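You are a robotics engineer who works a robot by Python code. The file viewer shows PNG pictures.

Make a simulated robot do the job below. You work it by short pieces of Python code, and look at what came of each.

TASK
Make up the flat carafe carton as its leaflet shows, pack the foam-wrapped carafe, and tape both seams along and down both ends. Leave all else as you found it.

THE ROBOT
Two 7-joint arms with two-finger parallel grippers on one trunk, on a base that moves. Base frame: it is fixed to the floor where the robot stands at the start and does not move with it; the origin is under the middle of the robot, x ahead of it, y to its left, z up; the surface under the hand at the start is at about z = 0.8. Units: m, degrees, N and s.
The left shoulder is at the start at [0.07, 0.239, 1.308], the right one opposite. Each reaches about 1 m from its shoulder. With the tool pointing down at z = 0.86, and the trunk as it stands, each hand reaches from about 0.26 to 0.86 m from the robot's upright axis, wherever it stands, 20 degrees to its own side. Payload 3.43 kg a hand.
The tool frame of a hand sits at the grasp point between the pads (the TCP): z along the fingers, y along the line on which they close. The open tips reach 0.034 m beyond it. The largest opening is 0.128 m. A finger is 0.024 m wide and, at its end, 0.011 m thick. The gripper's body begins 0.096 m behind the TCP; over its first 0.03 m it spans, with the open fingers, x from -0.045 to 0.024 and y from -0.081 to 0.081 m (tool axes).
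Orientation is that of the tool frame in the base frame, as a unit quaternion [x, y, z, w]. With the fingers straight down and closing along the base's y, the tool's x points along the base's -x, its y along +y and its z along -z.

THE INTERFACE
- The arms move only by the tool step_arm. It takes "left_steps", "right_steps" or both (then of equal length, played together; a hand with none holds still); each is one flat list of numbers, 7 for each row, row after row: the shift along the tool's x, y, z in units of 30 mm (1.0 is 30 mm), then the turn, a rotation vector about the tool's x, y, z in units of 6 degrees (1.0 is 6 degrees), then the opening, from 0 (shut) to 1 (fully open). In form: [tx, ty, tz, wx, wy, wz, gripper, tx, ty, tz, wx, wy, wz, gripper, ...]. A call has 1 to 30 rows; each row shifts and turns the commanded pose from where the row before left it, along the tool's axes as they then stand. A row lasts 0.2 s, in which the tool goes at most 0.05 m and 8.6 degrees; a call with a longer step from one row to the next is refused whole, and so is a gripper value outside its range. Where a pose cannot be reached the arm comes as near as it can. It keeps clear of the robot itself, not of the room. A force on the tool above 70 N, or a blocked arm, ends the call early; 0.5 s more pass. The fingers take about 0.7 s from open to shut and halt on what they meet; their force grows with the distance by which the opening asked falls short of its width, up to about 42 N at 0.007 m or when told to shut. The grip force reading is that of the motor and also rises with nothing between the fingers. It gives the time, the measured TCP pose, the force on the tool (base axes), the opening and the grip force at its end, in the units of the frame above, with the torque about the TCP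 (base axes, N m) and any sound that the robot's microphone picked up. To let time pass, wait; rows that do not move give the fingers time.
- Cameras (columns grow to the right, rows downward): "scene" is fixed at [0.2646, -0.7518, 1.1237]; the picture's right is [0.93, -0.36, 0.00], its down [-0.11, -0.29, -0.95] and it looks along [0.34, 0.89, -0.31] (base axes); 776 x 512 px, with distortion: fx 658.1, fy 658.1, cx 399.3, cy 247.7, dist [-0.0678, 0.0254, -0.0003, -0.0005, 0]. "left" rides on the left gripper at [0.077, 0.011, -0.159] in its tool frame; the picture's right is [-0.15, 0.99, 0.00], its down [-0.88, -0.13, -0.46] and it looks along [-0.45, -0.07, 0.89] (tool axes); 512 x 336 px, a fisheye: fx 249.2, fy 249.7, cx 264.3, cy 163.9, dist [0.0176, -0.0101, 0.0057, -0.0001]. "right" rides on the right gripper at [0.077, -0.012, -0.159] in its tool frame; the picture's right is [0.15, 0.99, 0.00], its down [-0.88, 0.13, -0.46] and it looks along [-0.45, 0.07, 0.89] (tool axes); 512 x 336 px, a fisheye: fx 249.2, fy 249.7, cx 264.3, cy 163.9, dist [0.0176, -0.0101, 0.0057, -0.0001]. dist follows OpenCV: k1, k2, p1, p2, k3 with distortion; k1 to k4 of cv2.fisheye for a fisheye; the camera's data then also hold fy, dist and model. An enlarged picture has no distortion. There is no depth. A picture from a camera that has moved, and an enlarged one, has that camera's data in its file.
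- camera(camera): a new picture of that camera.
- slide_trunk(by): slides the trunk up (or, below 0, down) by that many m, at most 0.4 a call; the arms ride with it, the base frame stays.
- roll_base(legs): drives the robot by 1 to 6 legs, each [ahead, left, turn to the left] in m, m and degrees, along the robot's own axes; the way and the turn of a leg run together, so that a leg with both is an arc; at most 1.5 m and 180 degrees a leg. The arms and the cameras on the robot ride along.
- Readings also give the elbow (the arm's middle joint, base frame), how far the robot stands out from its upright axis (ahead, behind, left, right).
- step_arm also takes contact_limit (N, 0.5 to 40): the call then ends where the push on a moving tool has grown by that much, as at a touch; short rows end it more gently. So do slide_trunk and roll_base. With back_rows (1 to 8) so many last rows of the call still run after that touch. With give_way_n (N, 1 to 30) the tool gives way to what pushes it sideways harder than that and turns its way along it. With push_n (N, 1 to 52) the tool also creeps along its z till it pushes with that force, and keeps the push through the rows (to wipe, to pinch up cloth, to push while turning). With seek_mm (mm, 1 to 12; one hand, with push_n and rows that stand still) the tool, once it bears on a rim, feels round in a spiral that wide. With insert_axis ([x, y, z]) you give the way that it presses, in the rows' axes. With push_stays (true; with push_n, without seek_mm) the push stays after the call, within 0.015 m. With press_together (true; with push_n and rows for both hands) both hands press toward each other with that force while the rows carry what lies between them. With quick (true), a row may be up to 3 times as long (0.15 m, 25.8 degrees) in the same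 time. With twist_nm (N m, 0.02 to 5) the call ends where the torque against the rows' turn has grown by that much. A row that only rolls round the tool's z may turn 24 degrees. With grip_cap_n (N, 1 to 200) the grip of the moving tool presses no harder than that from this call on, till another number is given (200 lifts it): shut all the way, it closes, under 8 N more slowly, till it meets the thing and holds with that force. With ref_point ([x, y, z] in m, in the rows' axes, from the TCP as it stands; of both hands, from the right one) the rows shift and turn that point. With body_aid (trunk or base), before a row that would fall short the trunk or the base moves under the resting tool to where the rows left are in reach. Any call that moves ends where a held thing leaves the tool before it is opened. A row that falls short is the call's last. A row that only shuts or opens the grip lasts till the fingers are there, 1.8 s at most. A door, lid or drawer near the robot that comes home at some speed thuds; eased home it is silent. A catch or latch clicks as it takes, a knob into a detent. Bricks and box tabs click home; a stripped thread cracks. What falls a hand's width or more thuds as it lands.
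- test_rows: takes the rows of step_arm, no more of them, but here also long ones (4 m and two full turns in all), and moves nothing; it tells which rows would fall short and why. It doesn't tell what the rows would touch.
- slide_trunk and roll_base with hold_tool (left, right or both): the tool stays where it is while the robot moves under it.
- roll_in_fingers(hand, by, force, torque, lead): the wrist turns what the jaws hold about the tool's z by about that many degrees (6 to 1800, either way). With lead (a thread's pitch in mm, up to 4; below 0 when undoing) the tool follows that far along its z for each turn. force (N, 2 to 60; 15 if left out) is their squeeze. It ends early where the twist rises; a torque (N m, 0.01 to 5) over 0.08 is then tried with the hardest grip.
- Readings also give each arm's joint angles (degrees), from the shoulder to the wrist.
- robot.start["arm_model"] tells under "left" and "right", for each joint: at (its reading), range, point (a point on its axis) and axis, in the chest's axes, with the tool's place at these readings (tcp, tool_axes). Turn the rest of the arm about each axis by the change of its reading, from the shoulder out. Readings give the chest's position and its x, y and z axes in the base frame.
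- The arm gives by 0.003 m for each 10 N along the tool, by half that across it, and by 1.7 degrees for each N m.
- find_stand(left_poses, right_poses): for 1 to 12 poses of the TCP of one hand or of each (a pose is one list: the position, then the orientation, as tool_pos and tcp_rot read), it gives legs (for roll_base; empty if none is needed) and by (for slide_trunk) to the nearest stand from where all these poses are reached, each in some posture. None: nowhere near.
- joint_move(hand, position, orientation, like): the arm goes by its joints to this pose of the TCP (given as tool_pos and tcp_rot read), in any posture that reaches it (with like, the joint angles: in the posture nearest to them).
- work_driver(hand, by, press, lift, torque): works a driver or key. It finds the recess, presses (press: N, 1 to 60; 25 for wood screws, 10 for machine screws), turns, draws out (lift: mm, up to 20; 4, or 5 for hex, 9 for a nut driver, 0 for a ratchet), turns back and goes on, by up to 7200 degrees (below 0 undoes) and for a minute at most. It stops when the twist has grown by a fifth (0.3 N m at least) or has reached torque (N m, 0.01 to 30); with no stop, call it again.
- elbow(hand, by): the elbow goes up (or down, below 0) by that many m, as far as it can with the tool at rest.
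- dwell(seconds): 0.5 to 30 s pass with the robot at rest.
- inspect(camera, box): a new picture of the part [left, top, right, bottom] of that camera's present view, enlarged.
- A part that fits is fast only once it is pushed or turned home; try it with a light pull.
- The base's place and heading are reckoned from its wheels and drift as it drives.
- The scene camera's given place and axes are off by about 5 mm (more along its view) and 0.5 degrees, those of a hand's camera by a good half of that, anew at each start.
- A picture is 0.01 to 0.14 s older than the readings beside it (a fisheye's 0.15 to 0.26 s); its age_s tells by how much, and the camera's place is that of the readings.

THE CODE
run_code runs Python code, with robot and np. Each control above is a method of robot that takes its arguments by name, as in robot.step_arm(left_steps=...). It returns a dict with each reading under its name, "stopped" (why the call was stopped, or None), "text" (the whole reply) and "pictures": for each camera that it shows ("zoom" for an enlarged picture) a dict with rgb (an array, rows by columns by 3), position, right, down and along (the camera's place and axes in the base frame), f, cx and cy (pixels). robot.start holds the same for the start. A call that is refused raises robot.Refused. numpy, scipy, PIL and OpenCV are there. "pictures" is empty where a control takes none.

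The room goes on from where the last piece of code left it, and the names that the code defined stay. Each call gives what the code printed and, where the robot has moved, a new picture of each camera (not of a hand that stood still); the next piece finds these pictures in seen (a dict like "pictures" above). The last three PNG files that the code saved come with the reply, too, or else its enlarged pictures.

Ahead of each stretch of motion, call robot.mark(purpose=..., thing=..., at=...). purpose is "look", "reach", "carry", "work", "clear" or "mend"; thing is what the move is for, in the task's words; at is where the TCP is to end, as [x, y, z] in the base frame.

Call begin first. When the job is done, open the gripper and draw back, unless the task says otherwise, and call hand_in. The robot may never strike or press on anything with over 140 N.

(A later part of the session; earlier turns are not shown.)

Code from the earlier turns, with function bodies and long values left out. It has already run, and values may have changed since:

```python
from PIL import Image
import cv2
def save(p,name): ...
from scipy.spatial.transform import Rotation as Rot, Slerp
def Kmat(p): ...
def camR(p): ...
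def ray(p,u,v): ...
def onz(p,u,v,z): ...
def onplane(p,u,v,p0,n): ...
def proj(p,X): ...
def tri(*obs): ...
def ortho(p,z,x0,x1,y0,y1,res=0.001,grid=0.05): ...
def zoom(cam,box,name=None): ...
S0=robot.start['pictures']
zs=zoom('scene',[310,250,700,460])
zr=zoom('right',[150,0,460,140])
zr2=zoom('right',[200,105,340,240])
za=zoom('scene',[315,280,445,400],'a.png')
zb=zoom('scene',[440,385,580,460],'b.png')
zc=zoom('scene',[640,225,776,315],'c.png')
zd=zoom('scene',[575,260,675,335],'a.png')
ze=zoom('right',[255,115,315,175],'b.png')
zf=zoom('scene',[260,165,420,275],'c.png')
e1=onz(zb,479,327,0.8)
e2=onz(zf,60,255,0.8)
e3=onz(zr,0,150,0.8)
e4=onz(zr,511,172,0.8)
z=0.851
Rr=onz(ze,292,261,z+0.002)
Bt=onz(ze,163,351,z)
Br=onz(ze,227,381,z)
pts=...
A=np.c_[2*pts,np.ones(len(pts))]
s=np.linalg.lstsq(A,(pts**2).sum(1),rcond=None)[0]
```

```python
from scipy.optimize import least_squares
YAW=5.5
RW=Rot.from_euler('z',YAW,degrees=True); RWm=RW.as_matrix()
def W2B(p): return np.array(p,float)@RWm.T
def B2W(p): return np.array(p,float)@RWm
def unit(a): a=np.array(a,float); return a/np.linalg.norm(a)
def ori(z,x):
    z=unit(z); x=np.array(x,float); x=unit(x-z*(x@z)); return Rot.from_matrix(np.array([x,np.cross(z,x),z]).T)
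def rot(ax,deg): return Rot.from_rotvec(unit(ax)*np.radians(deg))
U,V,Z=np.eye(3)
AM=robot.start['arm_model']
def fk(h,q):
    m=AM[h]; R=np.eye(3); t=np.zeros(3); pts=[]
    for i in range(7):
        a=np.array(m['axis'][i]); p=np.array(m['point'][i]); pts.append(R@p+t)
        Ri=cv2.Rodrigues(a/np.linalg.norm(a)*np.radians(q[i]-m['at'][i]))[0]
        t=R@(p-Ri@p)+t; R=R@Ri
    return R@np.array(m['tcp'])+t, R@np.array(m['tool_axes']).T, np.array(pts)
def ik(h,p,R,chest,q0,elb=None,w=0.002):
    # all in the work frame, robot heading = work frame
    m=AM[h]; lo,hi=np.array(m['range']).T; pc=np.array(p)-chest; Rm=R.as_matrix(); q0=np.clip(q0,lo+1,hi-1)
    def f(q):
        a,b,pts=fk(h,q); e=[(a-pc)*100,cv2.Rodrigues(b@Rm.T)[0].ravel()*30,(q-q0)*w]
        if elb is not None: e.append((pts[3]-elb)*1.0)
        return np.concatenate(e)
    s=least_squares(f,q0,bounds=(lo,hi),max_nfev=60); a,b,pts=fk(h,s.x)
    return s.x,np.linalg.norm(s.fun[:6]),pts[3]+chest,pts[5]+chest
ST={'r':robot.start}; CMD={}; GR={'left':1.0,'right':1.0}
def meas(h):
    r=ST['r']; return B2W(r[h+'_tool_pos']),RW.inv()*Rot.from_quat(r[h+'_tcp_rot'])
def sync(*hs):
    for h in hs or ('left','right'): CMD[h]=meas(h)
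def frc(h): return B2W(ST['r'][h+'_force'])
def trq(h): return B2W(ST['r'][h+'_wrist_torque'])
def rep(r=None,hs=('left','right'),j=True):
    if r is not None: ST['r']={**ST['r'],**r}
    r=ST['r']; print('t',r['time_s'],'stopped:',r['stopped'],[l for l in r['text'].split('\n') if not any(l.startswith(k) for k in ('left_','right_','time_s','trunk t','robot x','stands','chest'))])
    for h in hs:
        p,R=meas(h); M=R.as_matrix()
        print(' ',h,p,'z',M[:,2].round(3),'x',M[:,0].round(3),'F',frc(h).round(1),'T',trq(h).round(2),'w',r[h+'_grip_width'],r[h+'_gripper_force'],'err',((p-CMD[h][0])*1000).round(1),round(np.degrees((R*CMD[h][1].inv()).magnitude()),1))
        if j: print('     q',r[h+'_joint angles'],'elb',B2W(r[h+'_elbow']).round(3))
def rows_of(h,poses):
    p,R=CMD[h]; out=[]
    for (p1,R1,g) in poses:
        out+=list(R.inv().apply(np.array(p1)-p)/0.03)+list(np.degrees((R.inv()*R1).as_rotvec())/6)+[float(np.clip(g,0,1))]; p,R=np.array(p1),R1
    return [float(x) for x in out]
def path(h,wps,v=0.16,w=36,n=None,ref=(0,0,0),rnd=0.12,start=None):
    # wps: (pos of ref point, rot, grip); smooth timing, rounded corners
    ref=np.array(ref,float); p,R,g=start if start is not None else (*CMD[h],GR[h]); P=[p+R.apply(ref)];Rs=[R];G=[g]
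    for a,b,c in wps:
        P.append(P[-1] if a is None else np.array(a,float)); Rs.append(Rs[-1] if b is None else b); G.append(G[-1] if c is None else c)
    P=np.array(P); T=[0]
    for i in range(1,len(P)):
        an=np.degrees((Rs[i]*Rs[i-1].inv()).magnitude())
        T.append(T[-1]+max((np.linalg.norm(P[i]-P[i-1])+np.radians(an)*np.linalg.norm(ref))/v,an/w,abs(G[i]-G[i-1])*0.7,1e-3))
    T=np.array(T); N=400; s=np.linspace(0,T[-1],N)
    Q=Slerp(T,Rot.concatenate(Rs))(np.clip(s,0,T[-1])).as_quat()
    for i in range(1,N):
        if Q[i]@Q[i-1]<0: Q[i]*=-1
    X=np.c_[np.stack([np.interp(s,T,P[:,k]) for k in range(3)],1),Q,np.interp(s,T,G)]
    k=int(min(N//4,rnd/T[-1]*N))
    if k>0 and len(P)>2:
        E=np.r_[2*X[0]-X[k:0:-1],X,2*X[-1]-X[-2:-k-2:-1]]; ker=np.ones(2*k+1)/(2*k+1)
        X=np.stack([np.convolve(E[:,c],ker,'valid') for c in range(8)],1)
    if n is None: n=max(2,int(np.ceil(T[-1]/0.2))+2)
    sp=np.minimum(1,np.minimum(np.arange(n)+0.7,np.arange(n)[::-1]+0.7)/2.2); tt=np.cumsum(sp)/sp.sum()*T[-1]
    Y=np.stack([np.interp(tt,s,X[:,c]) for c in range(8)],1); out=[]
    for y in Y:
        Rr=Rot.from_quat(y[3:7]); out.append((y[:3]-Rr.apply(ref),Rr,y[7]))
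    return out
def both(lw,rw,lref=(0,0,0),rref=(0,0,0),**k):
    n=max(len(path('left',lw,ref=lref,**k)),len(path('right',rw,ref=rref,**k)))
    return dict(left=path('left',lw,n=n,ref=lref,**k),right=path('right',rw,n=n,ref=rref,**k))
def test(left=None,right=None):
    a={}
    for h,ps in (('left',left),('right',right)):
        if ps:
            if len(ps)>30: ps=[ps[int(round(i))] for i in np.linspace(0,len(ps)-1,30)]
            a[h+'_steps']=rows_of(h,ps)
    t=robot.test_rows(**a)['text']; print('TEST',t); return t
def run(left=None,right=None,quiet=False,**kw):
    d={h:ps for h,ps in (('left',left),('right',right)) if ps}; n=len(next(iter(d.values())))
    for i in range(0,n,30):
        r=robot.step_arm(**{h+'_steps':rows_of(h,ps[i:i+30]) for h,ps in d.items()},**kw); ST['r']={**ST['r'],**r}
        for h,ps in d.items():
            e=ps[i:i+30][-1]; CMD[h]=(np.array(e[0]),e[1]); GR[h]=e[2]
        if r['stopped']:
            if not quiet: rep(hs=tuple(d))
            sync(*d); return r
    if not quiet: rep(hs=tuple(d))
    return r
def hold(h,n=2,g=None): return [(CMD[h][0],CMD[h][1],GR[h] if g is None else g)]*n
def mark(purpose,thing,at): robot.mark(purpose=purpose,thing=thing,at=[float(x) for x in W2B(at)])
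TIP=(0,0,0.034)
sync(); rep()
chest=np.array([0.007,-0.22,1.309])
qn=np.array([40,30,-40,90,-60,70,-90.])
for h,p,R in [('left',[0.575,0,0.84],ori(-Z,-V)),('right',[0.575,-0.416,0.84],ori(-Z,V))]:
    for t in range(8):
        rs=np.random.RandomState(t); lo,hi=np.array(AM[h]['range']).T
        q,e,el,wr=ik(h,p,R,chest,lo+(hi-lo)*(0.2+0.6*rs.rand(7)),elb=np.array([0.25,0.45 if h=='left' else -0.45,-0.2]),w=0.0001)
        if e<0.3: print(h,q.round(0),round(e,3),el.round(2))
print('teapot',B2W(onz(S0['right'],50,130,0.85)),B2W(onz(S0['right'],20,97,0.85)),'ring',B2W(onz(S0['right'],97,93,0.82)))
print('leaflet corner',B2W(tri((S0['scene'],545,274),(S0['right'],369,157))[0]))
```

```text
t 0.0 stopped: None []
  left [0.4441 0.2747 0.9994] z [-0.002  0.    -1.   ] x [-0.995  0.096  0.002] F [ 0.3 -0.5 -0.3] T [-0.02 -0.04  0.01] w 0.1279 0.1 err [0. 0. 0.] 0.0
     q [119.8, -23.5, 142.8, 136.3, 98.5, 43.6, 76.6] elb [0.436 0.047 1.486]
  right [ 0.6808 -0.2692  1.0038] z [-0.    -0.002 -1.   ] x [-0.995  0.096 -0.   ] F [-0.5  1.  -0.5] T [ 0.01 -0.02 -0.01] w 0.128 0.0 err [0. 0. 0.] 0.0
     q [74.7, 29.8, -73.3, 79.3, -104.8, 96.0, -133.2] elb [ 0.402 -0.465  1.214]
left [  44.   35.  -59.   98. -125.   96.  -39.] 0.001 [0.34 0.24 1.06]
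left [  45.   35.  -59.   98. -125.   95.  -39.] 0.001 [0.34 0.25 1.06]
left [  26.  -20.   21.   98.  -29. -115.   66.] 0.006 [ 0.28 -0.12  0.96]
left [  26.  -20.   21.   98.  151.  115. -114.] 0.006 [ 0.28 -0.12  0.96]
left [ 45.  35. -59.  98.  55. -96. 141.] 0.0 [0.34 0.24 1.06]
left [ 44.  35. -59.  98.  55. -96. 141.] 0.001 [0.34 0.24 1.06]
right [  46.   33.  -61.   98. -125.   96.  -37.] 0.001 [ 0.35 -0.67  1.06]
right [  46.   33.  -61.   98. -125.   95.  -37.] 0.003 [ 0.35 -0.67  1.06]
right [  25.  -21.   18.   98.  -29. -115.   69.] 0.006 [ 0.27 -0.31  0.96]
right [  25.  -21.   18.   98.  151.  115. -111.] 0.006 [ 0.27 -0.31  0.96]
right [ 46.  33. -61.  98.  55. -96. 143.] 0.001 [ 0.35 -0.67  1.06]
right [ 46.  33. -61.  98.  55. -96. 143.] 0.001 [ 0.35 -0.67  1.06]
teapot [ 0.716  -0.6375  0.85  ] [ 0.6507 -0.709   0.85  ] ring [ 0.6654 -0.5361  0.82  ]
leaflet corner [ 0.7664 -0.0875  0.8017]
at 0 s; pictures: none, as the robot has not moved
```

```python
def sim(h,q,seq,chest,elb=None,n=8):
    q=np.array(q,float); a,b,_=fk(h,q); p=a+chest; R=Rot.from_matrix(b)
    if elb is None: elb=np.array([0.2,0.45 if h=='left' else -0.45,-0.25])
    for name,p1,R1 in seq:
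        em=0; sl=Slerp([0,1],Rot.concatenate([R,R1]))
        for t in np.linspace(0,1,n+1)[1:]:
            q,e,el,wr=ik(h,p+(np.array(p1)-p)*t,sl(t),chest,q,elb=elb,w=0.004); em=max(em,e)
        print(h,name,q.round(0),round(em,2),'elb',el.round(2),'wr',wr.round(2)); p=np.array(p1);R=R1
    return q
chest=np.array([0.007,-0.24,1.309])
seq=[('C',[0.575,0,0.84],ori(-Z,-V)),('tilt',[0.575,0,0.84],ori([0,-.64,-.77],-V)),('mid',[0.5,0.02,0.92],ori([.7,-.3,-.5],-V)),('pre',[0.41,-0.15,0.93],ori(U,-V)),('grip',[0.54,-0.15,0.93],ori(U,-V)),('up',[0.63,-0.4,0.97],ori(-Z,-U)),('side',[0.63,-0.22,0.99],ori(-V,Z)),('hold',[0.63,-0.37,0.99],ori(-V,Z)),('hold2',[0.55,-0.27,0.99],ori([.57,-.82,-.1],Z)),('carafe',[0.56,0.23,0.87],ori(-Z,-V)),('pack',[0.63,-0.34,0.88],ori(-Z,-U))]
sim('left',[45,35,-59,98,-125,95,-39],seq,chest); print()
sim('left',[45,35,-59,98,55,-96,141],seq,chest); print()
chest=np.array([0.057,-0.24,1.309])
seq=[('A',[0.575,-0.416,0.84],ori(-Z,V)),('gun',[0.78,-0.217,0.84],ori(-Z,[-.96,-.28,0])),('lift',[0.75,-0.25,1.05],ori(-Z,[-.96,-.28,0])),('turn',[0.8,-0.34,1.2],ori(V,-Z)),('start',[0.81,-0.34,1.12],ori(V,-Z)),('top',[0.55,-0.34,1.15],ori(V,[.8,0,-.6])),('end',[0.32,-0.34,1.05],ori(V,[.9,0,-.4]))]
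sim('right',robot.start['right_joint angles'],seq,chest)
```

```text
left C [  36.   32.  -44.   98. -133.  103.  -48.] 0.0 elb [0.31 0.21 1.02] wr [ 0.57 -0.    1.08]
left tilt [  25.   36.  -26.   88. -100.   84.  -70.] 0.0 elb [0.25 0.24 1.  ] wr [0.57 0.15 1.02]
left mid [  -9.   46.  -17.  133. -160.   48.  -53.] 0.0 elb [0.05 0.3  1.  ] wr [0.32 0.1  1.05]
left pre [ -39.  -17.  -14.  125. -163.   -3. -128.] 0.01 elb [-0.16 -0.13  0.97] wr [ 0.17 -0.15  0.93]
left grip [ -20.  -22.   -6.  116. -164.    7. -129.] 0.01 elb [-0.03 -0.16  0.93] wr [ 0.3  -0.15  0.93]
left up [  65.  -12.  -64.   61. -127.  103. -118.] 5.43 elb [ 0.45 -0.12  1.15] wr [ 0.63 -0.4   1.21]
left side [ 34.  23. -37.  76. -55.  64. -85.] 0.0 elb [0.32 0.15 0.99] wr [0.63 0.02 0.99]
left hold [ 43.  15. -57.  73. -48.  46. -90.] 0.0 elb [0.37 0.08 1.01] wr [ 0.63 -0.13  0.99]
left hold2 [ 44.  39. -84. 117. -37. -23. -93.] 0.01 elb [0.32 0.24 1.06] wr [ 0.42 -0.08  1.01]
left carafe [  97.   52. -147.  112.   43.  -45. -172.] 13.59 elb [0.35 0.33 1.32] wr [0.46 0.14 1.06]
left pack [  87.   -6. -121.   65.  -79.   61. -111.] 17.73 elb [ 0.49 -0.07  1.27] wr [ 0.63 -0.34  1.12]

left C [  36.   32.  -44.   98.   47. -103.  132.] 0.0 elb [0.31 0.21 1.02] wr [ 0.58 -0.    1.08]
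left tilt [ 25.  36. -26.  88.  80. -84. 110.] 0.0 elb [0.25 0.24 1.  ] wr [0.58 0.15 1.02]
left mid [ -9.  46. -17. 133.  20. -48. 127.] 0.0 elb [0.05 0.3  1.  ] wr [0.32 0.1  1.05]
left pre [ -0.  28. -72. 125. -79. -75. 172.] 0.02 elb [0.08 0.17 0.92] wr [ 0.17 -0.15  0.93]
left grip [ 10.  25. -62. 116. -66. -66. 172.] 0.01 elb [0.16 0.15 0.92] wr [ 0.3  -0.15  0.93]
left up [  64.  -13.  -61.   61.   50. -104.   61.] 0.01 elb [ 0.45 -0.12  1.14] wr [ 0.63 -0.4   1.21]
left side [ 34.  23. -37.  76. 124. -64.  95.] 0.0 elb [0.32 0.15 0.99] wr [0.63 0.02 0.99]
left hold [ 43.  15. -57.  73. 132. -46.  90.] 0.0 elb [0.37 0.08 1.01] wr [ 0.63 -0.13  0.99]
left hold2 [ 44.  39. -84. 117. 143.  23.  87.] 0.01 elb [0.32 0.24 1.06] wr [ 0.42 -0.08  1.01]
left carafe [ 71.  63. -96.  93.  80. -68. 122.] 0.14 elb [0.28 0.37 1.24] wr [0.56 0.23 1.11]
left pack [ 57.  -5. -64.  65.  48. -98.  59.] 0.01 elb [ 0.43 -0.07  1.09] wr [ 0.63 -0.34  1.12]

right A [  32.   27.  -45.  107. -137.  109.  -40.] 0.0 elb [ 0.35 -0.65  0.99] wr [ 0.57 -0.42  1.08]
right gun [  62.   -6.  -61.   37. -131.   85. -158.] 0.01 elb [ 0.5  -0.4   1.13] wr [ 0.78 -0.22  1.08]
right lift [  67.    2.  -49.   69. -129.  115. -147.] 0.01 elb [ 0.53 -0.47  1.16] wr [ 0.75 -0.25  1.29]
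right turn [  89.   34. -108.   61. -163.  -65. -109.] 9.62 elb [ 0.5  -0.69  1.29] wr [ 0.8  -0.58  1.2 ]
right start [  81.   29. -107.   50. -164.  -70. -113.] 0.0 elb [ 0.5  -0.66  1.24] wr [ 0.81 -0.58  1.12]
right top [  87.   59. -111.  116. -164.  -36. -172.] 2.82 elb [ 0.37 -0.83  1.29] wr [ 0.56 -0.58  1.17]
right end [ 101.   62. -129.  144. -164.  -13. -172.] 18.92 elb [ 0.35 -0.84  1.33] wr [ 0.41 -0.54  1.2 ]
at 0 s; pictures: none, as the robot has not moved
```

```python
RL=ori(-Z,-V); RR=ori([0,-np.sin(np.radians(7)),-np.cos(np.radians(7))],V)
mark('reach','flat carafe carton',[0.576,0.0,0.87])
r=robot.roll_base(legs=[[0.012,-0.24,5.6]]); ST['r']={**ST['r'],**r}; sync(); rep(); print(r['robot x, y, heading'],r['chest position'])
r=robot.joint_move(hand='left',position=list(W2B([0.576,0.003,0.90])),orientation=list((RW*RL).as_quat()),like=[50,35,-59,100,55,-98,141]); ST['r']={**ST['r'],**r}; sync(); rep()
```

```text
t 2.3 stopped: None []
  left [0.4118 0.0734 0.9983] z [-0.002  0.004 -1.   ] x [-1.    -0.012  0.002] F [-0.4 -0.5  0.2] T [0.02 0.03 0.02] w 0.1279 0.1 err [0. 0. 0.] 0.0
     q [119.8, -23.6, 142.9, 136.2, 98.4, 43.5, 76.9] elb [ 0.428 -0.151  1.486]
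  right [ 0.706  -0.4411  1.0027] z [ 0.  0. -1.] x [-1.    -0.014 -0.   ] F [-0.2  0.3 -0.5] T [ 0.02 -0.01  0.  ] w 0.128 0.0 err [0. 0. 0.] 0.0
     q [74.7, 29.8, -73.3, 79.3, -104.8, 96.0, -133.2] elb [ 0.451 -0.667  1.213]
[0.0241, -0.245, 6.4] [0.0301, -0.2452, 1.3074]
Traceback (most recent call last):
  File "code11", line 5, in <module>
    r=robot.joint_move(hand='left',position=list(W2B([0.576,0.003,0.90])),orientation=list((RW*RL).as_quat()),like=[50,35,-59,100,55,-98,141]); ST['r']={**ST['r'],**r}; sync(); rep()
Refused: it found no way there; nothing moved
at 2 s; pictures: scene, right, left
```

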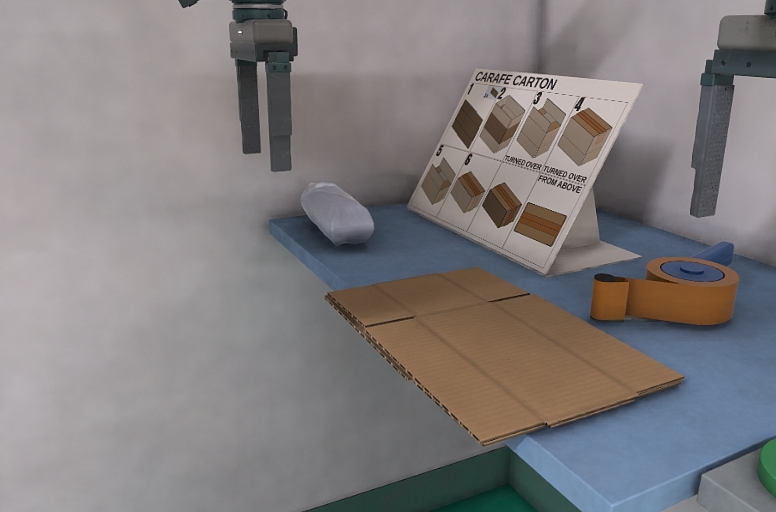

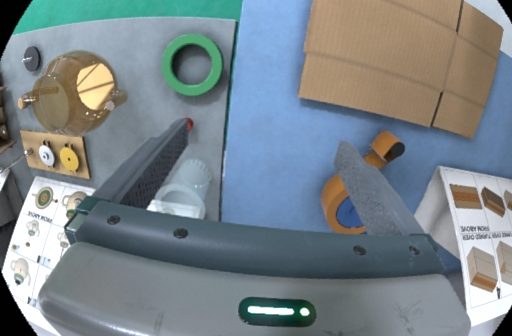

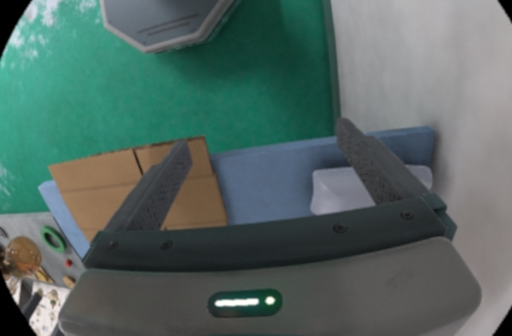

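```python
zoom('scene',[545,85,635,190],'a.png')
S1=dict(seen)
def chestW(): return B2W(ST['r']['chest position'])
chest=chestW(); q0=np.array(ST['r']['left_joint angles']); p0=fk('left',q0)[0]+chest
res=[]
for tgt in ([0.576,0.0,0.95],[0.576,0,1.0],[0.5,0,1.0]):
  for tz in ([0,0,-1],[0.4,0,-1],[0,-.4,-1]):
    for xx in (-V,-U,V):
      for elb in ([0.25,0.45,-0.25],[0.3,0.6,-0.05],[0.3,0.3,-0.35]):
        for qs in ([45,35,-59,98,55,-96,100],[45,35,-59,98,-125,96,-39]):
            q,e,el,wr=ik('left',tgt,ori(tz,xx),chest,np.array(qs,float),elb=np.array(elb),w=0.0002)
            if e>0.3: continue
            P=np.array([fk('left',q0+(q-q0)*t)[0]+chest for t in np.linspace(0,1,15)])
            d=np.array(tgt)-p0; s=np.clip((P-p0)@d/(d@d),0,1); dev=np.linalg.norm(P-p0-np.outer(s,d),axis=1).max()
            res.append((round(dev,2),round(P[:,2].min(),2),round(P[:,1].max(),2),tgt,tz,xx,q.round(0)))
res.sort(key=lambda a:a[0])
for a in res[:10]: print(a)
test(left=path('left',[([0.576,0.003,0.86],RL,0.43)]))
```

```text
(np.float64(0.52), np.float64(1.0), np.float64(0.24), [0.5, 0, 1.0], [0, -0.4, -1], array([-0., -1., -0.]), array([  29.,   36.,  -16.,  120., -107.,  115.,  -41.]))
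(np.float64(0.53), np.float64(1.0), np.float64(0.24), [0.5, 0, 1.0], [0, -0.4, -1], array([-0., -1., -0.]), array([  30.,   36.,  -16.,  120., -107.,  115.,  -41.]))
(np.float64(0.54), np.float64(0.95), np.float64(0.23), [0.576, 0.0, 0.95], [0.4, 0, -1], array([-0., -1., -0.]), array([  25.,   22.,  -18.,  121., -156.,  115.,  -61.]))
(np.float64(0.54), np.float64(0.95), np.float64(0.27), [0.576, 0.0, 0.95], [0, -0.4, -1], array([-0., -1., -0.]), array([  31.,   27.,  -14.,  103., -120.,  115.,  -56.]))
(np.float64(0.54), np.float64(0.95), np.float64(0.27), [0.576, 0.0, 0.95], [0, -0.4, -1], array([-1., -0., -0.]), array([  31.,   27.,  -14.,  103., -120.,  115., -146.]))
(np.float64(0.54), np.float64(1.0), np.float64(0.22), [0.5, 0, 1.0], [0.4, 0, -1], array([-0., -1., -0.]), array([  33.,   40.,  -34.,  137., -136.,  115.,  -33.]))
(np.float64(0.54), np.float64(1.0), np.float64(0.22), [0.5, 0, 1.0], [0.4, 0, -1], array([-0., -1., -0.]), array([  33.,   40.,  -34.,  137., -136.,  115.,  -33.]))
(np.float64(0.54), np.float64(1.0), np.float64(0.22), [0.5, 0, 1.0], [0.4, 0, -1], array([-1., -0., -0.]), array([  33.,   40.,  -34.,  137., -136.,  115., -123.]))
(np.float64(0.54), np.float64(1.0), np.float64(0.25), [0.5, 0, 1.0], [0, -0.4, -1], array([-1., -0., -0.]), array([  31.,   40.,  -20.,  120., -105.,  110., -130.]))
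(np.float64(0.55), np.float64(1.0), np.float64(0.27), [0.576, 0, 1.0], [0, -0.4, -1], array([-0., -1., -0.]), array([  37.,   31.,  -18.,  105., -112.,  115.,  -49.]))
TEST left hand would fall short: row 5, 6, 7, 8, 9, 10, 11, 12, 13, 14 (row 5: joint 2, 3 at its end (1 is at the shoulder); short by 0.016 m and 6.0 degrees; another posture of the arm reaches the last pose; with body_aid the robot looks for a place from which the rows are in reach)
at 2 s; pictures: scene, a.png
```

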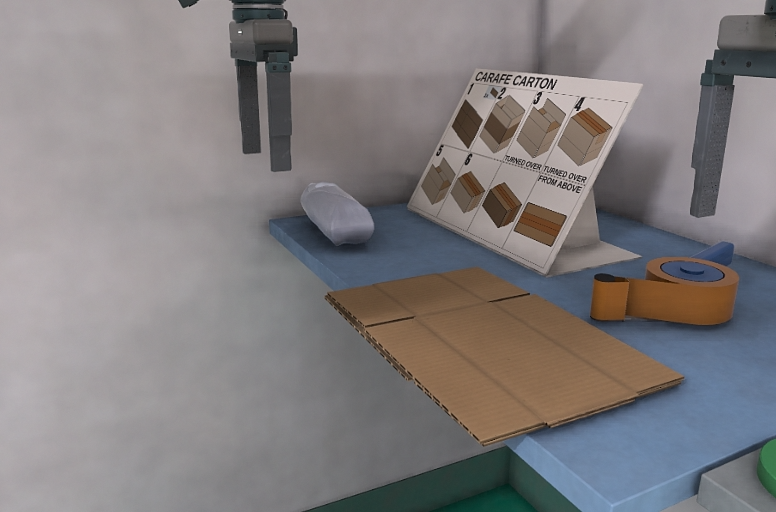

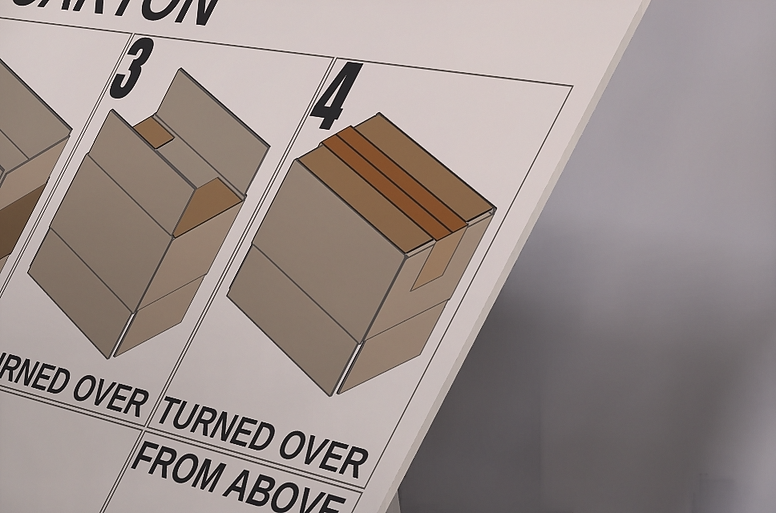

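```python
def swivel(h,p,R,chest,q,psis):
    m=AM[h]; lo,hi=np.array(m['range']).T; pc=np.array(p)-chest; Rm=R.as_matrix(); sh=np.array(m['point'][1]); wr=pc-Rm[:,2]*0.236
    ax=unit(wr-sh); up=unit(Z-ax*ax[2]); side=np.cross(ax,up)*(1 if h=='left' else -1)  # side = inward
    out=[]; q=np.array(q,float)
    for ps in psis:
        d=up*np.cos(np.radians(ps))+side*np.sin(np.radians(ps)); q0=q.copy()
        def f(q):
            a,b,pts=fk(h,q); e=pts[3]-sh; e=unit(e-ax*(e@ax))
            return np.concatenate([(a-pc)*100,cv2.Rodrigues(b@Rm.T)[0].ravel()*30,(e-d)*10,(q-q0)*0.001])
        q=least_squares(f,q0,max_nfev=30).x; out.append((ps,q.round(0),round(float(np.min(np.r_[q-lo,hi-q])))))
    return out
for p,R in [([0.58,0.14,0.98],ori([0.5,-0.25,-1],-V)),([0.60,0.04,0.92],ori([0.3,-0.8,-1],-V))]:
    print(p)
    for o in swivel('left',p,R,chest,q0,range(15,250,15)): print(*o)
```

```text
[0.58, 0.14, 0.98]
15 [122.  11. 156. 116. 112.  38. 138.] -9
30 [117.   1. 147. 116. 112.  51. 145.] 0
45 [110.  -8. 136. 116. 115.  64. 152.] 11
60 [101. -15. 125. 116. 118.  76. 158.] 8
75 [ 91. -20. 111. 116. 123.  88. 166.] 3
90 [ 79. -23.  97. 116. 129.  99. 174.] -2
105 [ 67. -23.  82. 116. 137. 109. 183.] -11
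120 [ 55. -20.  68. 116. 148. 118. 195.] -23
135 [ 45. -15.  55. 116. 161. 124. 210.] -38
150 [ 36.  -7.  43. 116. 177. 126. 227.] -55
165 [ 29.   1.  33. 116. 192. 125. 244.] -72
180 [ 24.  11.  24. 116. 207. 121. 259.] -87
195 [ 20.  22.  15. 116. 218. 113. 272.] -100
210 [ 18.  33.   6. 116. 228. 104. 283.] -111
225 [ 18.  44.  -4. 116. 235.  93. 292.] -120
240 [ 21.  55. -17. 116. 240.  81. 299.] -127
[0.6, 0.04, 0.92]
15 [109.  11. 162.  99.  86.  54. 168.] -15
30 [105.   1. 151.  99.  94.  67. 168.] -4
45 [ 99.  -7. 140.  99. 102.  79. 170.] 2
60 [ 92. -14. 127.  99. 110.  91. 174.] -2
75 [ 82. -19. 113.  99. 119. 103. 179.] -7
90 [ 72. -22.  99.  99. 130. 113. 186.] -14
105 [ 61. -22.  83.  99. 143. 122. 196.] -24
120 [ 51. -19.  69.  99. 158. 128. 209.] -37
135 [ 42. -15.  55.  99. 177. 131. 225.] -53
150 [ 34.  -8.  42.  99. 196. 129. 242.] -70
165 [ 28.   0.  31.  99. 212. 124. 256.] -84
180 [ 24.   9.  20.  99. 226. 116. 267.] -95
195 [ 21.  19.   9.  99. 238. 106. 275.] -103
210 [ 21.  29.  -2.  99. 247.  95. 281.] -109
225 [ 22.  39. -14.  99. 255.  83. 285.] -113
240 [ 27.  48. -28.  99. 263.  71. 287.] -115
at 2 s; pictures: none, as the robot has not moved
```

```python
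import time
lo,hi=np.array(AM['left']['range']).T
pT=np.array([0.576,0.003,0.92])
qT=ik('left',pT,RL,chest,np.array([50,35,-59,100,55,-98,141.]),elb=np.array([0.33,0.46,-0.2]),w=0.0005)[0]; print(qT)
def seg(qa,qb,n=6):
    F=[fk('left',qa+(qb-qa)*t) for t in np.linspace(0,1,n+1)]; P=np.array([f[0] for f in F])+chest; E=np.array([f[2][3] for f in F])+chest
    d=P[-1]-P[0]; s=np.clip((P-P[0])@d/(d@d+1e-9),0,1); return P,np.linalg.norm(P-P[0]-np.outer(s,d),axis=1),E
def cost(qm):
    o=[]
    for a,b in ((q0,qm),(qm,qT)):
        P,dev,E=seg(a,b); o+=[dev*10,np.maximum(0,P[:,1]-0.2)*40,np.maximum(0,0.92-P[:,2])*80,np.maximum(0,P[:,0]-0.68)*40,(b-a)*0.004,np.diff(P,axis=0).ravel()*8]
    return np.concatenate(o)
t0=time.time(); best=[]
for j6 in (-60,0):
    x=(q0+qT)/2; x[5]=j6
    s=least_squares(cost,x,bounds=(lo+3,hi-3),max_nfev=30); best.append((s.cost,s.x)); print(s.cost,s.x.round(0),time.time()-t0)
qm=min(best,key=lambda a:a[0])[1]
for a,b in ((q0,qm),(qm,qT)):
    P,dev,E=seg(a,b); print(np.c_[P,dev,E].round(2))
```

```text
[  48.0717   38.7582  -52.7303  103.9298   60.7376 -104.0634  140.8919]
27.71724716172958 [ -34.  -20.  144.  141.  147. -110.  109.] 0.28981900215148926
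20.07790180777769 [-63. -20.  58. 119. -18.  92. 109.] 0.6542360782623291
[[ 0.41  0.07  1.    0.    0.43 -0.16  1.49]
 [ 0.23  0.13  0.93  0.12  0.47 -0.15  1.28]
 [ 0.06  0.18  0.97  0.13  0.41 -0.14  1.09]
 [-0.02  0.21  1.08  0.12  0.26 -0.14  0.95]
 [ 0.    0.21  1.16  0.14  0.06 -0.13  0.9 ]
 [ 0.05  0.18  1.15  0.11 -0.14 -0.13  0.95]
 [ 0.02  0.1   1.08  0.   -0.29 -0.13  1.1 ]]
[[ 0.02  0.1   1.08  0.   -0.29 -0.13  1.1 ]
 [ 0.2   0.2   1.02  0.12 -0.21 -0.06  0.99]
 [ 0.43  0.19  0.98  0.16 -0.09  0.    0.91]
 [ 0.62  0.06  0.97  0.08  0.05  0.06  0.88]
 [ 0.68 -0.1   0.96  0.15  0.18  0.13  0.91]
 [ 0.64 -0.13  0.92  0.15  0.28  0.18  0.99]
 [ 0.58  0.    0.92  0.    0.35  0.24  1.09]]
at 2 s; pictures: none, as the robot has not moved
```

```python
def opt(nv,qT,inits,n=3):
    def cost(x):
        Q=[q0]+list(x.reshape(-1,7))+[qT]; o=[]
        for a,b in zip(Q[:-1],Q[1:]):
            P,dev,E=seg(a,b,n); o+=[dev*5,np.maximum(0,P[:,1]-0.2)*40,np.maximum(0,0.92-P[:,2])*80,np.maximum(0,P[:,0]-0.68)*40,(b-a)*0.008,np.diff(P,axis=0).ravel()*12]
        return np.concatenate(o)
    best=[]
    for x in inits:
        s=least_squares(cost,np.clip(x,lo+4,hi-4).ravel(),bounds=(np.tile(lo+3,nv),np.tile(hi-3,nv)),max_nfev=30); best.append((s.cost,s.x.reshape(-1,7)))
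    print([round(b[0],1) for b in best]); return min(best,key=lambda a:a[0])[1]
rs=np.random.RandomState(0); SOL={}
qT2=qT+np.array([0,0,0,0,-180,-2*qT[5],-180])
for nm,qq in (('flip',qT),('same',qT2)):
  for nv in (2,):
    base=np.array([q0+(qq-q0)*t for t in np.linspace(0,1,nv+2)[1:-1]])
    X=opt(nv,qq,[base]+[base+rs.randn(nv,7)*30 for _ in range(3)],n=4); SOL[nm]=X; print(nm,X.round(0))
    Q=[q0]+list(X)+[qq]
    for a,b in zip(Q[:-1],Q[1:]):
        P,dev,E=seg(a,b,4); print(np.c_[P,dev,E].round(2), fk('left',b)[1][:,2].round(2))
```

```text
[np.float64(13.0), np.float64(16.4), np.float64(16.4), np.float64(13.0)]
flip [[ 31. -20.  64.  89.   4. 112.  98.]
 [-30.  17.  15. 134. -56.   6. 119.]]
[[ 0.41  0.07  1.    0.    0.43 -0.16  1.49]
 [ 0.35  0.14  0.96  0.09  0.48 -0.15  1.35]
 [ 0.27  0.2   0.99  0.12  0.47 -0.14  1.2 ]
 [ 0.27  0.22  1.07  0.1   0.4  -0.13  1.06]
 [ 0.33  0.16  1.09  0.    0.3  -0.13  0.96]] [-0.69  0.05  0.72]
[[ 0.33  0.16  1.09  0.    0.3  -0.13  0.96]
 [ 0.37  0.2   1.17  0.1   0.21 -0.06  0.9 ]
 [ 0.44  0.18  1.19  0.12  0.1   0.    0.88]
 [ 0.48  0.14  1.14  0.07 -0.01  0.06  0.89]
 [ 0.45  0.1   1.08  0.   -0.1   0.12  0.94]] [ 0.94 -0.11  0.31]
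[[ 0.45  0.1   1.08  0.   -0.1   0.12  0.94]
 [ 0.58  0.08  1.05  0.09  0.03  0.15  0.91]
 [ 0.66 -0.    0.98  0.11  0.16  0.18  0.93]
 [ 0.65 -0.05  0.92  0.09  0.27  0.21  1.  ]
 [ 0.58  0.    0.92  0.    0.35  0.24  1.09]] [ 0.  0. -1.]
[np.float64(5.9), np.float64(5.9), np.float64(5.9), np.float64(5.9)]
same [[ 50. -20.  81.  42.   6. 112.  38.]
 [ 21.  10.  35.  42. -54. 112.  -0.]]
[[ 0.41  0.07  1.    0.    0.43 -0.16  1.49]
 [ 0.46  0.11  0.96  0.02  0.47 -0.15  1.38]
 [ 0.46  0.17  0.94  0.06  0.48 -0.14  1.26]
 [ 0.48  0.2   0.96  0.08  0.45 -0.13  1.15]
 [ 0.53  0.14  0.96  0.    0.39 -0.12  1.04]] [-0.55  0.73  0.42]
[[ 0.53  0.14  0.96  0.    0.39 -0.12  1.04]
 [ 0.55  0.18  1.01  0.07  0.37 -0.07  1.  ]
 [ 0.57  0.17  1.03  0.09  0.33 -0.02  0.97]
 [ 0.58  0.14  1.    0.07  0.29  0.03  0.94]
 [ 0.56  0.09  0.92  0.    0.24  0.08  0.93]] [ 0.32 -0.63  0.71]
[[ 0.56  0.09  0.92  0.    0.24  0.08  0.93]
 [ 0.6   0.01  0.97  0.05  0.29  0.13  0.96]
 [ 0.6  -0.03  0.96  0.06  0.32  0.16  1.  ]
 [ 0.59 -0.03  0.94  0.04  0.34  0.2   1.05]
 [ 0.58  0.    0.92  0.    0.35  0.24  1.09]] [-0. -0. -1.]
at 2 s; pictures: none, as the robot has not moved
```

```python
def seg2(h,qa,qb,n=4):
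    F=[fk(h,qa+(qb-qa)*t) for t in np.linspace(0,1,n+1)]; P=np.array([f[0] for f in F])+chest; E=np.array([f[2][3] for f in F])+chest; Wr=np.array([f[2][5] for f in F])+chest; M=np.array([f[1] for f in F])
    d=P[-1]-P[0]; s=np.clip((P-P[0])@d/(d@d+1e-9),0,1); return P,np.linalg.norm(P-P[0]-np.outer(s,d),axis=1),E,Wr,M
def opt2(qT,inits,n=4):
    def cost(x):
        Q=[q0]+list(x.reshape(-1,7))+[qT]; o=[]
        for a,b in zip(Q[:-1],Q[1:]):
            P,dev,E,Wr,M=seg2('left',a,b,n); o+=[dev*4,np.maximum(0,P[:,1]-0.2)*40,np.maximum(0,Wr[:,1]-0.23)*40,np.maximum(0,0.92-P[:,2])*80,np.maximum(0,0.96-Wr[:,2])*80,np.maximum(0,P[:,0]-0.68)*40,(b-a)*0.006,np.diff(P,axis=0).ravel()*10,np.diff(M,axis=0).ravel()*1.0]
        return np.concatenate(o)
    for x in inits:
        x=np.array(x,float); nv=len(x)
        s=least_squares(cost,np.clip(x,lo+4,hi-4).ravel(),bounds=(np.tile(lo+3,nv),np.tile(hi-3,nv)),max_nfev=40); X=s.x.reshape(-1,7); print(round(s.cost,1),X.round(0)); SOL[len(SOL)]=X
        Q=[q0]+list(X)+[qT]
        for a,b in zip(Q[:-1],Q[1:]):
            P,dev,E,Wr,M=seg2('left',a,b,4); print(np.c_[P,dev,Wr,M[:,:,2]].round(2))
opt2(qT,[[[25,-15,45,100,160,100,130],[-10,20,-10,120,100,0,140]],[[10,-15,40,110,150,50,130]]],n=4)
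print(SOL.keys())
```

```text
16.1 [[ 63. -20.  53.  66.  69. 112. 110.]
 [  5. -14. -21.  95.  53.  49. 115.]]
[[ 0.41  0.07  1.    0.    0.41  0.07  1.24  0.01  0.   -1.  ]
 [ 0.5   0.16  1.01  0.05  0.49  0.15  1.25  0.05  0.03 -1.  ]
 [ 0.56  0.21  1.04  0.07  0.58  0.19  1.27 -0.09  0.1  -0.99]
 [ 0.58  0.21  1.06  0.06  0.67  0.14  1.27 -0.36  0.27 -0.89]
 [ 0.59  0.15  1.06  0.    0.74  0.03  1.2  -0.64  0.5  -0.59]]
[[ 0.59  0.15  1.06  0.    0.74  0.03  1.2  -0.64  0.5  -0.59]
 [ 0.6   0.2   1.08  0.05  0.7  -0.    1.14 -0.45  0.85 -0.26]
 [ 0.63  0.17  1.1   0.06  0.65 -0.07  1.07 -0.09  0.99  0.13]
 [ 0.66  0.04  1.1   0.07  0.57 -0.15  1.01  0.37  0.84  0.41]
 [ 0.63 -0.14  1.07  0.    0.45 -0.24  0.96  0.75  0.45  0.48]]
[[ 0.63 -0.14  1.07  0.    0.45 -0.24  0.96  0.75  0.45  0.48]
 [ 0.69 -0.27  1.11  0.16  0.5  -0.2   1.    0.81 -0.33  0.48]
 [ 0.67 -0.33  1.04  0.2   0.53 -0.14  1.05  0.57 -0.82 -0.03]
 [ 0.63 -0.23  0.93  0.16  0.56 -0.07  1.1   0.29 -0.65 -0.7 ]
 [ 0.58  0.    0.92  0.    0.58  0.    1.16  0.    0.   -1.  ]]
30.5 [[-34. -20.  19. 135. -11.  89. 107.]]
[[ 0.41  0.07  1.    0.    0.41  0.07  1.24  0.01  0.   -1.  ]
 [ 0.18  0.19  0.99  0.22  0.35  0.16  1.16 -0.7   0.14 -0.7 ]
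 [ 0.08  0.23  1.14  0.27  0.31  0.18  1.12 -0.98  0.19  0.09]
 [ 0.14  0.15  1.23  0.18  0.28  0.13  1.05 -0.61  0.08  0.79]
 [ 0.16 -0.02  1.19  0.    0.17  0.01  0.96 -0.04 -0.14  0.99]]
[[ 0.16 -0.02  1.19  0.    0.17  0.01  0.96 -0.04 -0.14  0.99]
 [ 0.42  0.02  1.2   0.15  0.32 -0.03  0.99  0.42  0.17  0.89]
 [ 0.62 -0.15  1.15  0.26  0.43 -0.06  1.05  0.82 -0.38  0.43]
 [ 0.65 -0.21  0.99  0.24  0.51 -0.06  1.1   0.58 -0.67 -0.47]
 [ 0.58  0.    0.92  0.    0.58  0.    1.16  0.    0.   -1.  ]]
dict_keys(['flip', 'same', 2, 3])
at 2 s; pictures: none, as the robot has not moved
```

```python
for p,R in [([0.66,0.16,1.0],ori([1,-0.1,-0.35],[0,-0.3,-1]))]:
    sw=swivel('left',p,R,chest,np.array([115,-10,143,120,60,60,100.]),range(30,230,15))
    for o in sw: print(*o)
    P1=path('left',[(p,R,0.43)]); test(left=P1)
    q=q0.copy()
    for a in P1:
        q,e,el,wr=ik('left',a[0],a[1],chest,q,w=0.004)
    print(q.round(0),e,el)
```

```text
30 [103.   5. 152. 115. 157.  89.  39.] -5
45 [ 97.  -5. 142. 115. 163.  94.  52.] 1
60 [ 90. -13. 131. 115. 170.  97.  65.] -6
75 [ 80. -19. 118. 115. 178.  98.  79.] -14
90 [ 69. -23. 104. 115. 186.  98.  93.] -22
105 [ 57. -25.  89. 115. 193.  96. 107.] -29
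120 [ 45. -23.  74. 115. 200.  92. 120.] -36
135 [ 34. -19.  60. 115. 206.  86. 133.] -42
150 [ 25. -12.  48. 115. 210.  80. 145.] -46
165 [ 17.  -4.  37. 115. 213.  72. 157.] -49
180 [ 11.   6.  27. 115. 215.  65. 169.] -51
195 [  7.  16.  17. 115. 214.  57. 182.] -50
210 [  4.  27.   8. 115. 211.  49. 197.] -47
225 [  3.  38.  -1. 115. 205.  43. 214.] -42
TEST every row is in reach
[101.  -0. 147. 115. 160.  91.  46.] 5.015696974718371e-05 [0.4967 0.0077 1.3613]
at 2 s; pictures: scene
```

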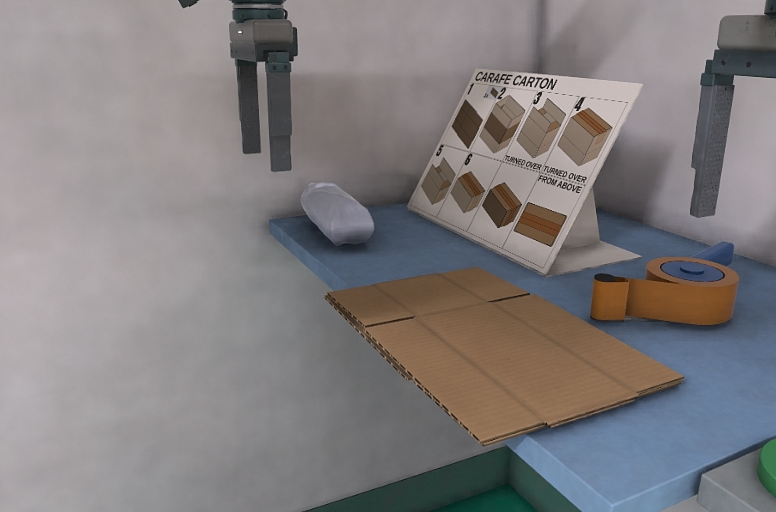

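```python
opt2(qT,[[[60,-20,80,105,0,-100,30]],[[110,-20,136,110,20,-20,0],[45,-20,55,105,0,-100,40]]],n=4)
print(SOL.keys())
```

```text
34.3 [[  74.  -20.  135.   39.  125. -112.   67.]]
[[ 0.41  0.07  1.    0.    0.41  0.07  1.24  0.01  0.   -1.  ]
 [ 0.56  0.22  0.99  0.15  0.53  0.07  1.17  0.13  0.62 -0.77]
 [ 0.68  0.26  1.04  0.17  0.63  0.04  1.1   0.22  0.94 -0.26]
 [ 0.72  0.21  1.08  0.13  0.7  -0.02  1.02  0.09  0.97  0.23]
 [ 0.66  0.09  1.08  0.    0.72 -0.1   0.96 -0.24  0.84  0.49]]
[[ 0.66  0.09  1.08  0.    0.72 -0.1   0.96 -0.24  0.84  0.49]
 [ 0.67  0.2   1.29  0.24  0.69  0.22  1.06 -0.08 -0.09  0.99]
 [ 0.7   0.09  1.37  0.29  0.65  0.31  1.28  0.2  -0.91  0.36]
 [ 0.7  -0.02  1.2   0.17  0.65  0.15  1.35  0.24 -0.74 -0.63]
 [ 0.58  0.    0.92  0.    0.58  0.    1.16  0.    0.   -1.  ]]
15.4 [[ 105.  -20.  144.  106.  -37.  -39.  138.]
 [  31.  -20.   66.  100.   45. -112.  119.]]
[[ 0.41  0.07  1.    0.    0.41  0.07  1.24  0.01  0.   -1.  ]
 [ 0.39  0.16  1.    0.09  0.45  0.07  1.21 -0.24  0.35 -0.9 ]
 [ 0.48  0.23  1.01  0.15  0.49  0.08  1.19 -0.04  0.65 -0.76]
 [ 0.61  0.21  0.99  0.12  0.52  0.07  1.16  0.37  0.57 -0.73]
 [ 0.68  0.1   0.94  0.    0.55  0.07  1.13  0.55  0.12 -0.82]]
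[[ 0.68  0.1   0.94  0.    0.55  0.07  1.13  0.55  0.12 -0.82]
 [ 0.68  0.2   0.92  0.1   0.51  0.15  1.07  0.72  0.22 -0.65]
 [ 0.69  0.23  0.94  0.13  0.48  0.2   1.04  0.9   0.14 -0.42]
 [ 0.69  0.15  0.95  0.06  0.46  0.2   1.01  0.94 -0.23 -0.25]
 [ 0.61  0.01  0.92  0.    0.45  0.17  0.96  0.68 -0.71 -0.17]]
[[ 0.61  0.01  0.92  0.    0.45  0.17  0.96  0.68 -0.71 -0.17]
 [ 0.68 -0.    1.06  0.15  0.55  0.18  1.14  0.55 -0.76 -0.35]
 [ 0.69 -0.06  1.1   0.21  0.59  0.1   1.25  0.4  -0.66 -0.63]
 [ 0.65 -0.07  1.04  0.15  0.6   0.02  1.25  0.23 -0.39 -0.89]
 [ 0.58  0.    0.92  0.    0.58  0.    1.16  0.    0.   -1.  ]]
dict_keys(['flip', 'same', 2, 3, 4, 5])
at 2 s; pictures: none, as the robot has not moved
```

```python
QS=[q0,np.array([110,-20,143,110,-35,-35,130.]),np.array([36,-20,62,110,35,-100,119.]),np.array([28,30,-20,100,52,-85,128.])]
for a,b in zip(QS[:-1],QS[1:]):
    P,dev,E,Wr,M=seg2('left',a,b,6); print(np.c_[P,dev,Wr,M[:,:,2],M[:,:,0],E].round(2))
```

```text
[[ 0.41  0.07  1.    0.    0.41  0.07  1.24  0.01  0.   -1.   -1.   -0.   -0.01  0.43 -0.16  1.49]
 [ 0.39  0.12  1.    0.06  0.43  0.07  1.23 -0.2   0.21 -0.96 -0.96  0.17  0.24  0.44 -0.16  1.48]
 [ 0.4   0.18  1.01  0.11  0.46  0.08  1.22 -0.23  0.46 -0.86 -0.85  0.34  0.41  0.44 -0.15  1.47]
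 [ 0.46  0.23  1.03  0.15  0.48  0.08  1.21 -0.07  0.64 -0.76 -0.7   0.52  0.49  0.45 -0.15  1.46]
 [ 0.55  0.24  1.03  0.14  0.5   0.08  1.2   0.19  0.67 -0.72 -0.5   0.7   0.52  0.45 -0.14  1.45]
 [ 0.63  0.2   1.01  0.08  0.52  0.08  1.19  0.44  0.52 -0.73 -0.23  0.86  0.47  0.46 -0.14  1.44]
 [ 0.68  0.13  0.99  0.    0.54  0.08  1.18  0.56  0.22 -0.8   0.1   0.94  0.34  0.46 -0.13  1.43]]
[[ 0.68  0.13  0.99  0.    0.54  0.08  1.18  0.56  0.22 -0.8   0.1   0.94  0.34  0.46 -0.13  1.43]
 [ 0.67  0.22  0.97  0.09  0.52  0.14  1.14  0.63  0.34 -0.7   0.02  0.89  0.45  0.48 -0.13  1.34]
 [ 0.66  0.28  0.99  0.14  0.49  0.18  1.12  0.72  0.4  -0.56  0.    0.81  0.59  0.48 -0.13  1.26]
 [ 0.67  0.29  1.01  0.16  0.47  0.21  1.11  0.84  0.37 -0.41  0.05  0.68  0.73  0.46 -0.12  1.18]
 [ 0.69  0.26  1.03  0.14  0.46  0.21  1.1   0.94  0.2  -0.28  0.15  0.52  0.84  0.43 -0.12  1.11]
 [ 0.69  0.18  1.03  0.07  0.46  0.2   1.08  0.97 -0.09 -0.23  0.25  0.32  0.91  0.39 -0.12  1.04]
 [ 0.67  0.07  1.    0.    0.46  0.17  1.06  0.87 -0.44 -0.25  0.32  0.11  0.94  0.33 -0.13  0.98]]
[[ 0.67  0.07  1.    0.    0.46  0.17  1.06  0.87 -0.44 -0.25  0.32  0.11  0.94  0.33 -0.13  0.98]
 [ 0.7   0.08  1.05  0.06  0.5   0.19  1.12  0.84 -0.46 -0.27  0.25 -0.11  0.96  0.33 -0.07  0.97]
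 [ 0.72  0.06  1.08  0.1   0.53  0.18  1.16  0.8  -0.5  -0.34  0.2  -0.31  0.93  0.33 -0.01  0.97]
 [ 0.72  0.03  1.08  0.11  0.55  0.16  1.19  0.73 -0.53 -0.44  0.15 -0.5   0.85  0.32  0.04  0.96]
 [ 0.72  0.    1.05  0.1   0.57  0.13  1.19  0.63 -0.52 -0.57  0.13 -0.66  0.74  0.31  0.1   0.97]
 [ 0.7  -0.01  0.99  0.07  0.58  0.1   1.16  0.51 -0.48 -0.71  0.11 -0.78  0.61  0.3   0.15  0.98]
 [ 0.66 -0.01  0.91  0.    0.57  0.09  1.11  0.35 -0.4  -0.84  0.1  -0.88  0.46  0.28  0.2   0.99]]
at 2 s; pictures: none, as the robot has not moved
```

```python
QS=[q0,np.array([108,-20,143,104,-25,-32,125.]),np.array([42,-20,66,95,55,-105,125.]),np.array([28,30,-20,102,56,-92,130.])]
for a,b in zip(QS[:-1],QS[1:]):
    P,dev,E,Wr,M=seg2('left',a,b,6); print(np.c_[P,dev,Wr,M[:,:,2],M[:,:,0],E].round(2))
```

```text
[[ 0.41  0.07  1.    0.    0.41  0.07  1.24  0.01  0.   -1.   -1.   -0.   -0.01  0.43 -0.16  1.49]
 [ 0.4   0.12  1.    0.05  0.44  0.07  1.23 -0.18  0.2  -0.96 -0.96  0.18  0.22  0.44 -0.16  1.47]
 [ 0.42  0.18  1.01  0.11  0.47  0.08  1.21 -0.2   0.44 -0.87 -0.86  0.35  0.37  0.44 -0.15  1.46]
 [ 0.48  0.22  1.02  0.14  0.5   0.08  1.2  -0.05  0.63 -0.78 -0.72  0.52  0.46  0.45 -0.15  1.45]
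 [ 0.57  0.23  1.02  0.13  0.52  0.08  1.19  0.21  0.67 -0.71 -0.53  0.69  0.49  0.46 -0.14  1.44]
 [ 0.66  0.2   1.01  0.08  0.55  0.07  1.18  0.47  0.54 -0.69 -0.28  0.84  0.47  0.46 -0.14  1.42]
 [ 0.72  0.14  0.99  0.    0.57  0.07  1.16  0.64  0.27 -0.72  0.04  0.92  0.38  0.47 -0.13  1.41]]
[[ 0.72  0.14  0.99  0.    0.57  0.07  1.16  0.64  0.27 -0.72  0.04  0.92  0.38  0.47 -0.13  1.41]
 [ 0.73  0.21  1.    0.07  0.56  0.13  1.13  0.75  0.35 -0.57 -0.07  0.89  0.45  0.48 -0.13  1.34]
 [ 0.75  0.25  1.02  0.12  0.54  0.17  1.11  0.86  0.35 -0.36 -0.12  0.83  0.54  0.48 -0.13  1.27]
 [ 0.76  0.25  1.06  0.13  0.53  0.19  1.09  0.96  0.24 -0.14 -0.09  0.76  0.64  0.47 -0.12  1.19]
 [ 0.77  0.2   1.08  0.12  0.53  0.2   1.07  1.   -0.01  0.03 -0.02  0.67  0.74  0.44 -0.12  1.13]
 [ 0.75  0.11  1.08  0.08  0.53  0.19  1.05  0.93 -0.34  0.13  0.09  0.56  0.83  0.41 -0.12  1.07]
 [ 0.7   0.    1.06  0.    0.53  0.16  1.02  0.72 -0.68  0.16  0.2   0.42  0.88  0.36 -0.13  1.01]]
[[ 0.7   0.    1.06  0.    0.53  0.16  1.02  0.72 -0.68  0.16  0.2   0.42  0.88  0.36 -0.13  1.01]
 [ 0.71  0.02  1.09  0.04  0.55  0.19  1.09  0.69 -0.73  0.    0.18  0.17  0.97  0.36 -0.07  1.  ]
 [ 0.72  0.02  1.1   0.05  0.57  0.19  1.15  0.64 -0.74 -0.18  0.17 -0.09  0.98  0.35 -0.01  0.98]
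 [ 0.72  0.    1.09  0.03  0.58  0.17  1.18  0.58 -0.72 -0.37  0.17 -0.34  0.92  0.34  0.04  0.98]
 [ 0.7  -0.01  1.05  0.02  0.58  0.14  1.19  0.5  -0.66 -0.56  0.16 -0.57  0.81  0.32  0.1   0.98]
 [ 0.67 -0.03  0.99  0.02  0.58  0.11  1.17  0.38 -0.56 -0.74  0.15 -0.75  0.64  0.3   0.15  0.98]
 [ 0.62 -0.02  0.91  0.    0.57  0.08  1.12  0.24 -0.42 -0.88  0.11 -0.88  0.46  0.28  0.2   0.99]]
at 2 s; pictures: none, as the robot has not moved
```

```python
def upd(r): ST['r']={**ST['r'],**r}; sync(); return r
def jm(h,p,R,like=None):
    k={} if like is None else dict(like=[float(x) for x in like])
    r=robot.joint_move(hand=h,position=[float(x) for x in W2B(p)],orientation=[float(x) for x in (RW*R).as_quat()],**k); ST['r']={**ST['r'],**r}; sync(h); rep(hs=(h,)); return r
def pose_of(h,q):
    a,b,_=fk(h,q); C=np.array(ST['r']['chest axes']).T
    return B2W(C@a+np.array(ST['r']['chest position'])),RW.inv()*Rot.from_matrix(C@b)
print(pose_of('left',q0)[0],meas('left')[0])
QS=[np.array([110,-20,143,108,-25,-32,125.]),np.array([40,-20,66,102,55,-105,125.]),np.array([28,30,-20,102,56,-92,130.])]
mark('reach','flat carafe carton',[0.576,0.0,0.87])
for q in QS:
    jm('left',*pose_of('left',q),like=q)
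    if np.abs(np.array(ST['r']['left_joint angles'])-q).max()>15: break
```

```text
[0.4079 0.0757 1.0013] [0.4118 0.0734 0.9983]
t 3.1 stopped: stopped (left hand): the arm was blocked (arm near the robot's body); the commanded pose is now the measured one ['stops so far: 1', "stopped (left hand): the arm was blocked (arm near the robot's body); the commanded pose is now the measured one"]
  left [0.4126 0.0761 0.9999] z [-0.004  0.004 -1.   ] x [-1.    -0.012  0.004] F [-0.3  0.2  0.3] T [ 0.    0.03 -0.01] w 0.1279 0.0 err [0. 0. 0.] 0.0
     q [119.7, -23.6, 142.9, 136.1, 98.3, 43.5, 77.0] elb [ 0.427 -0.154  1.482]
at 3 s; pictures: scene
```

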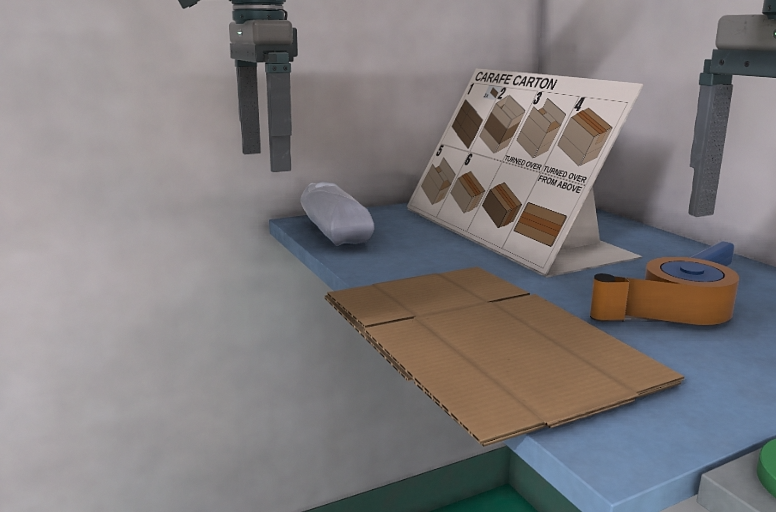

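```python
pa,Ra=pose_of('left',np.array([112,-10,145,114,85,30,112.])); print(pa,Ra.as_matrix().T)
P1=path('left',[(pa,Ra,0.43)]); t=test(left=P1)
if 'every row' in t:
    mark('reach','flat carafe carton',[0.576,0.0,0.87]); run(left=P1)
```

```text
[0.4981 0.1679 0.9371] [[-0.9224 -0.3849 -0.0313]
 [-0.3861  0.9172  0.0984]
 [-0.0091  0.1028 -0.9947]]
TEST every row is in reach
t 5.7 stopped: None ["left joints allow a turn about the tool's z of: [280.0, -60.0]", 'stops so far: 1']
  left [0.4962 0.1675 0.9367] z [-0.005  0.098 -0.995] x [-0.924 -0.382 -0.033] F [-0.1 -0.6 -0.4] T [-0.02 -0.02  0.01] w 0.0546 0.0 err [-1.8 -0.3 -0.4] 0.4
     q [108.7, -14.7, 138.8, 115.5, 90.8, 37.6, 108.7] elb [ 0.476 -0.088  1.419]
at 6 s; pictures: scene, left
```

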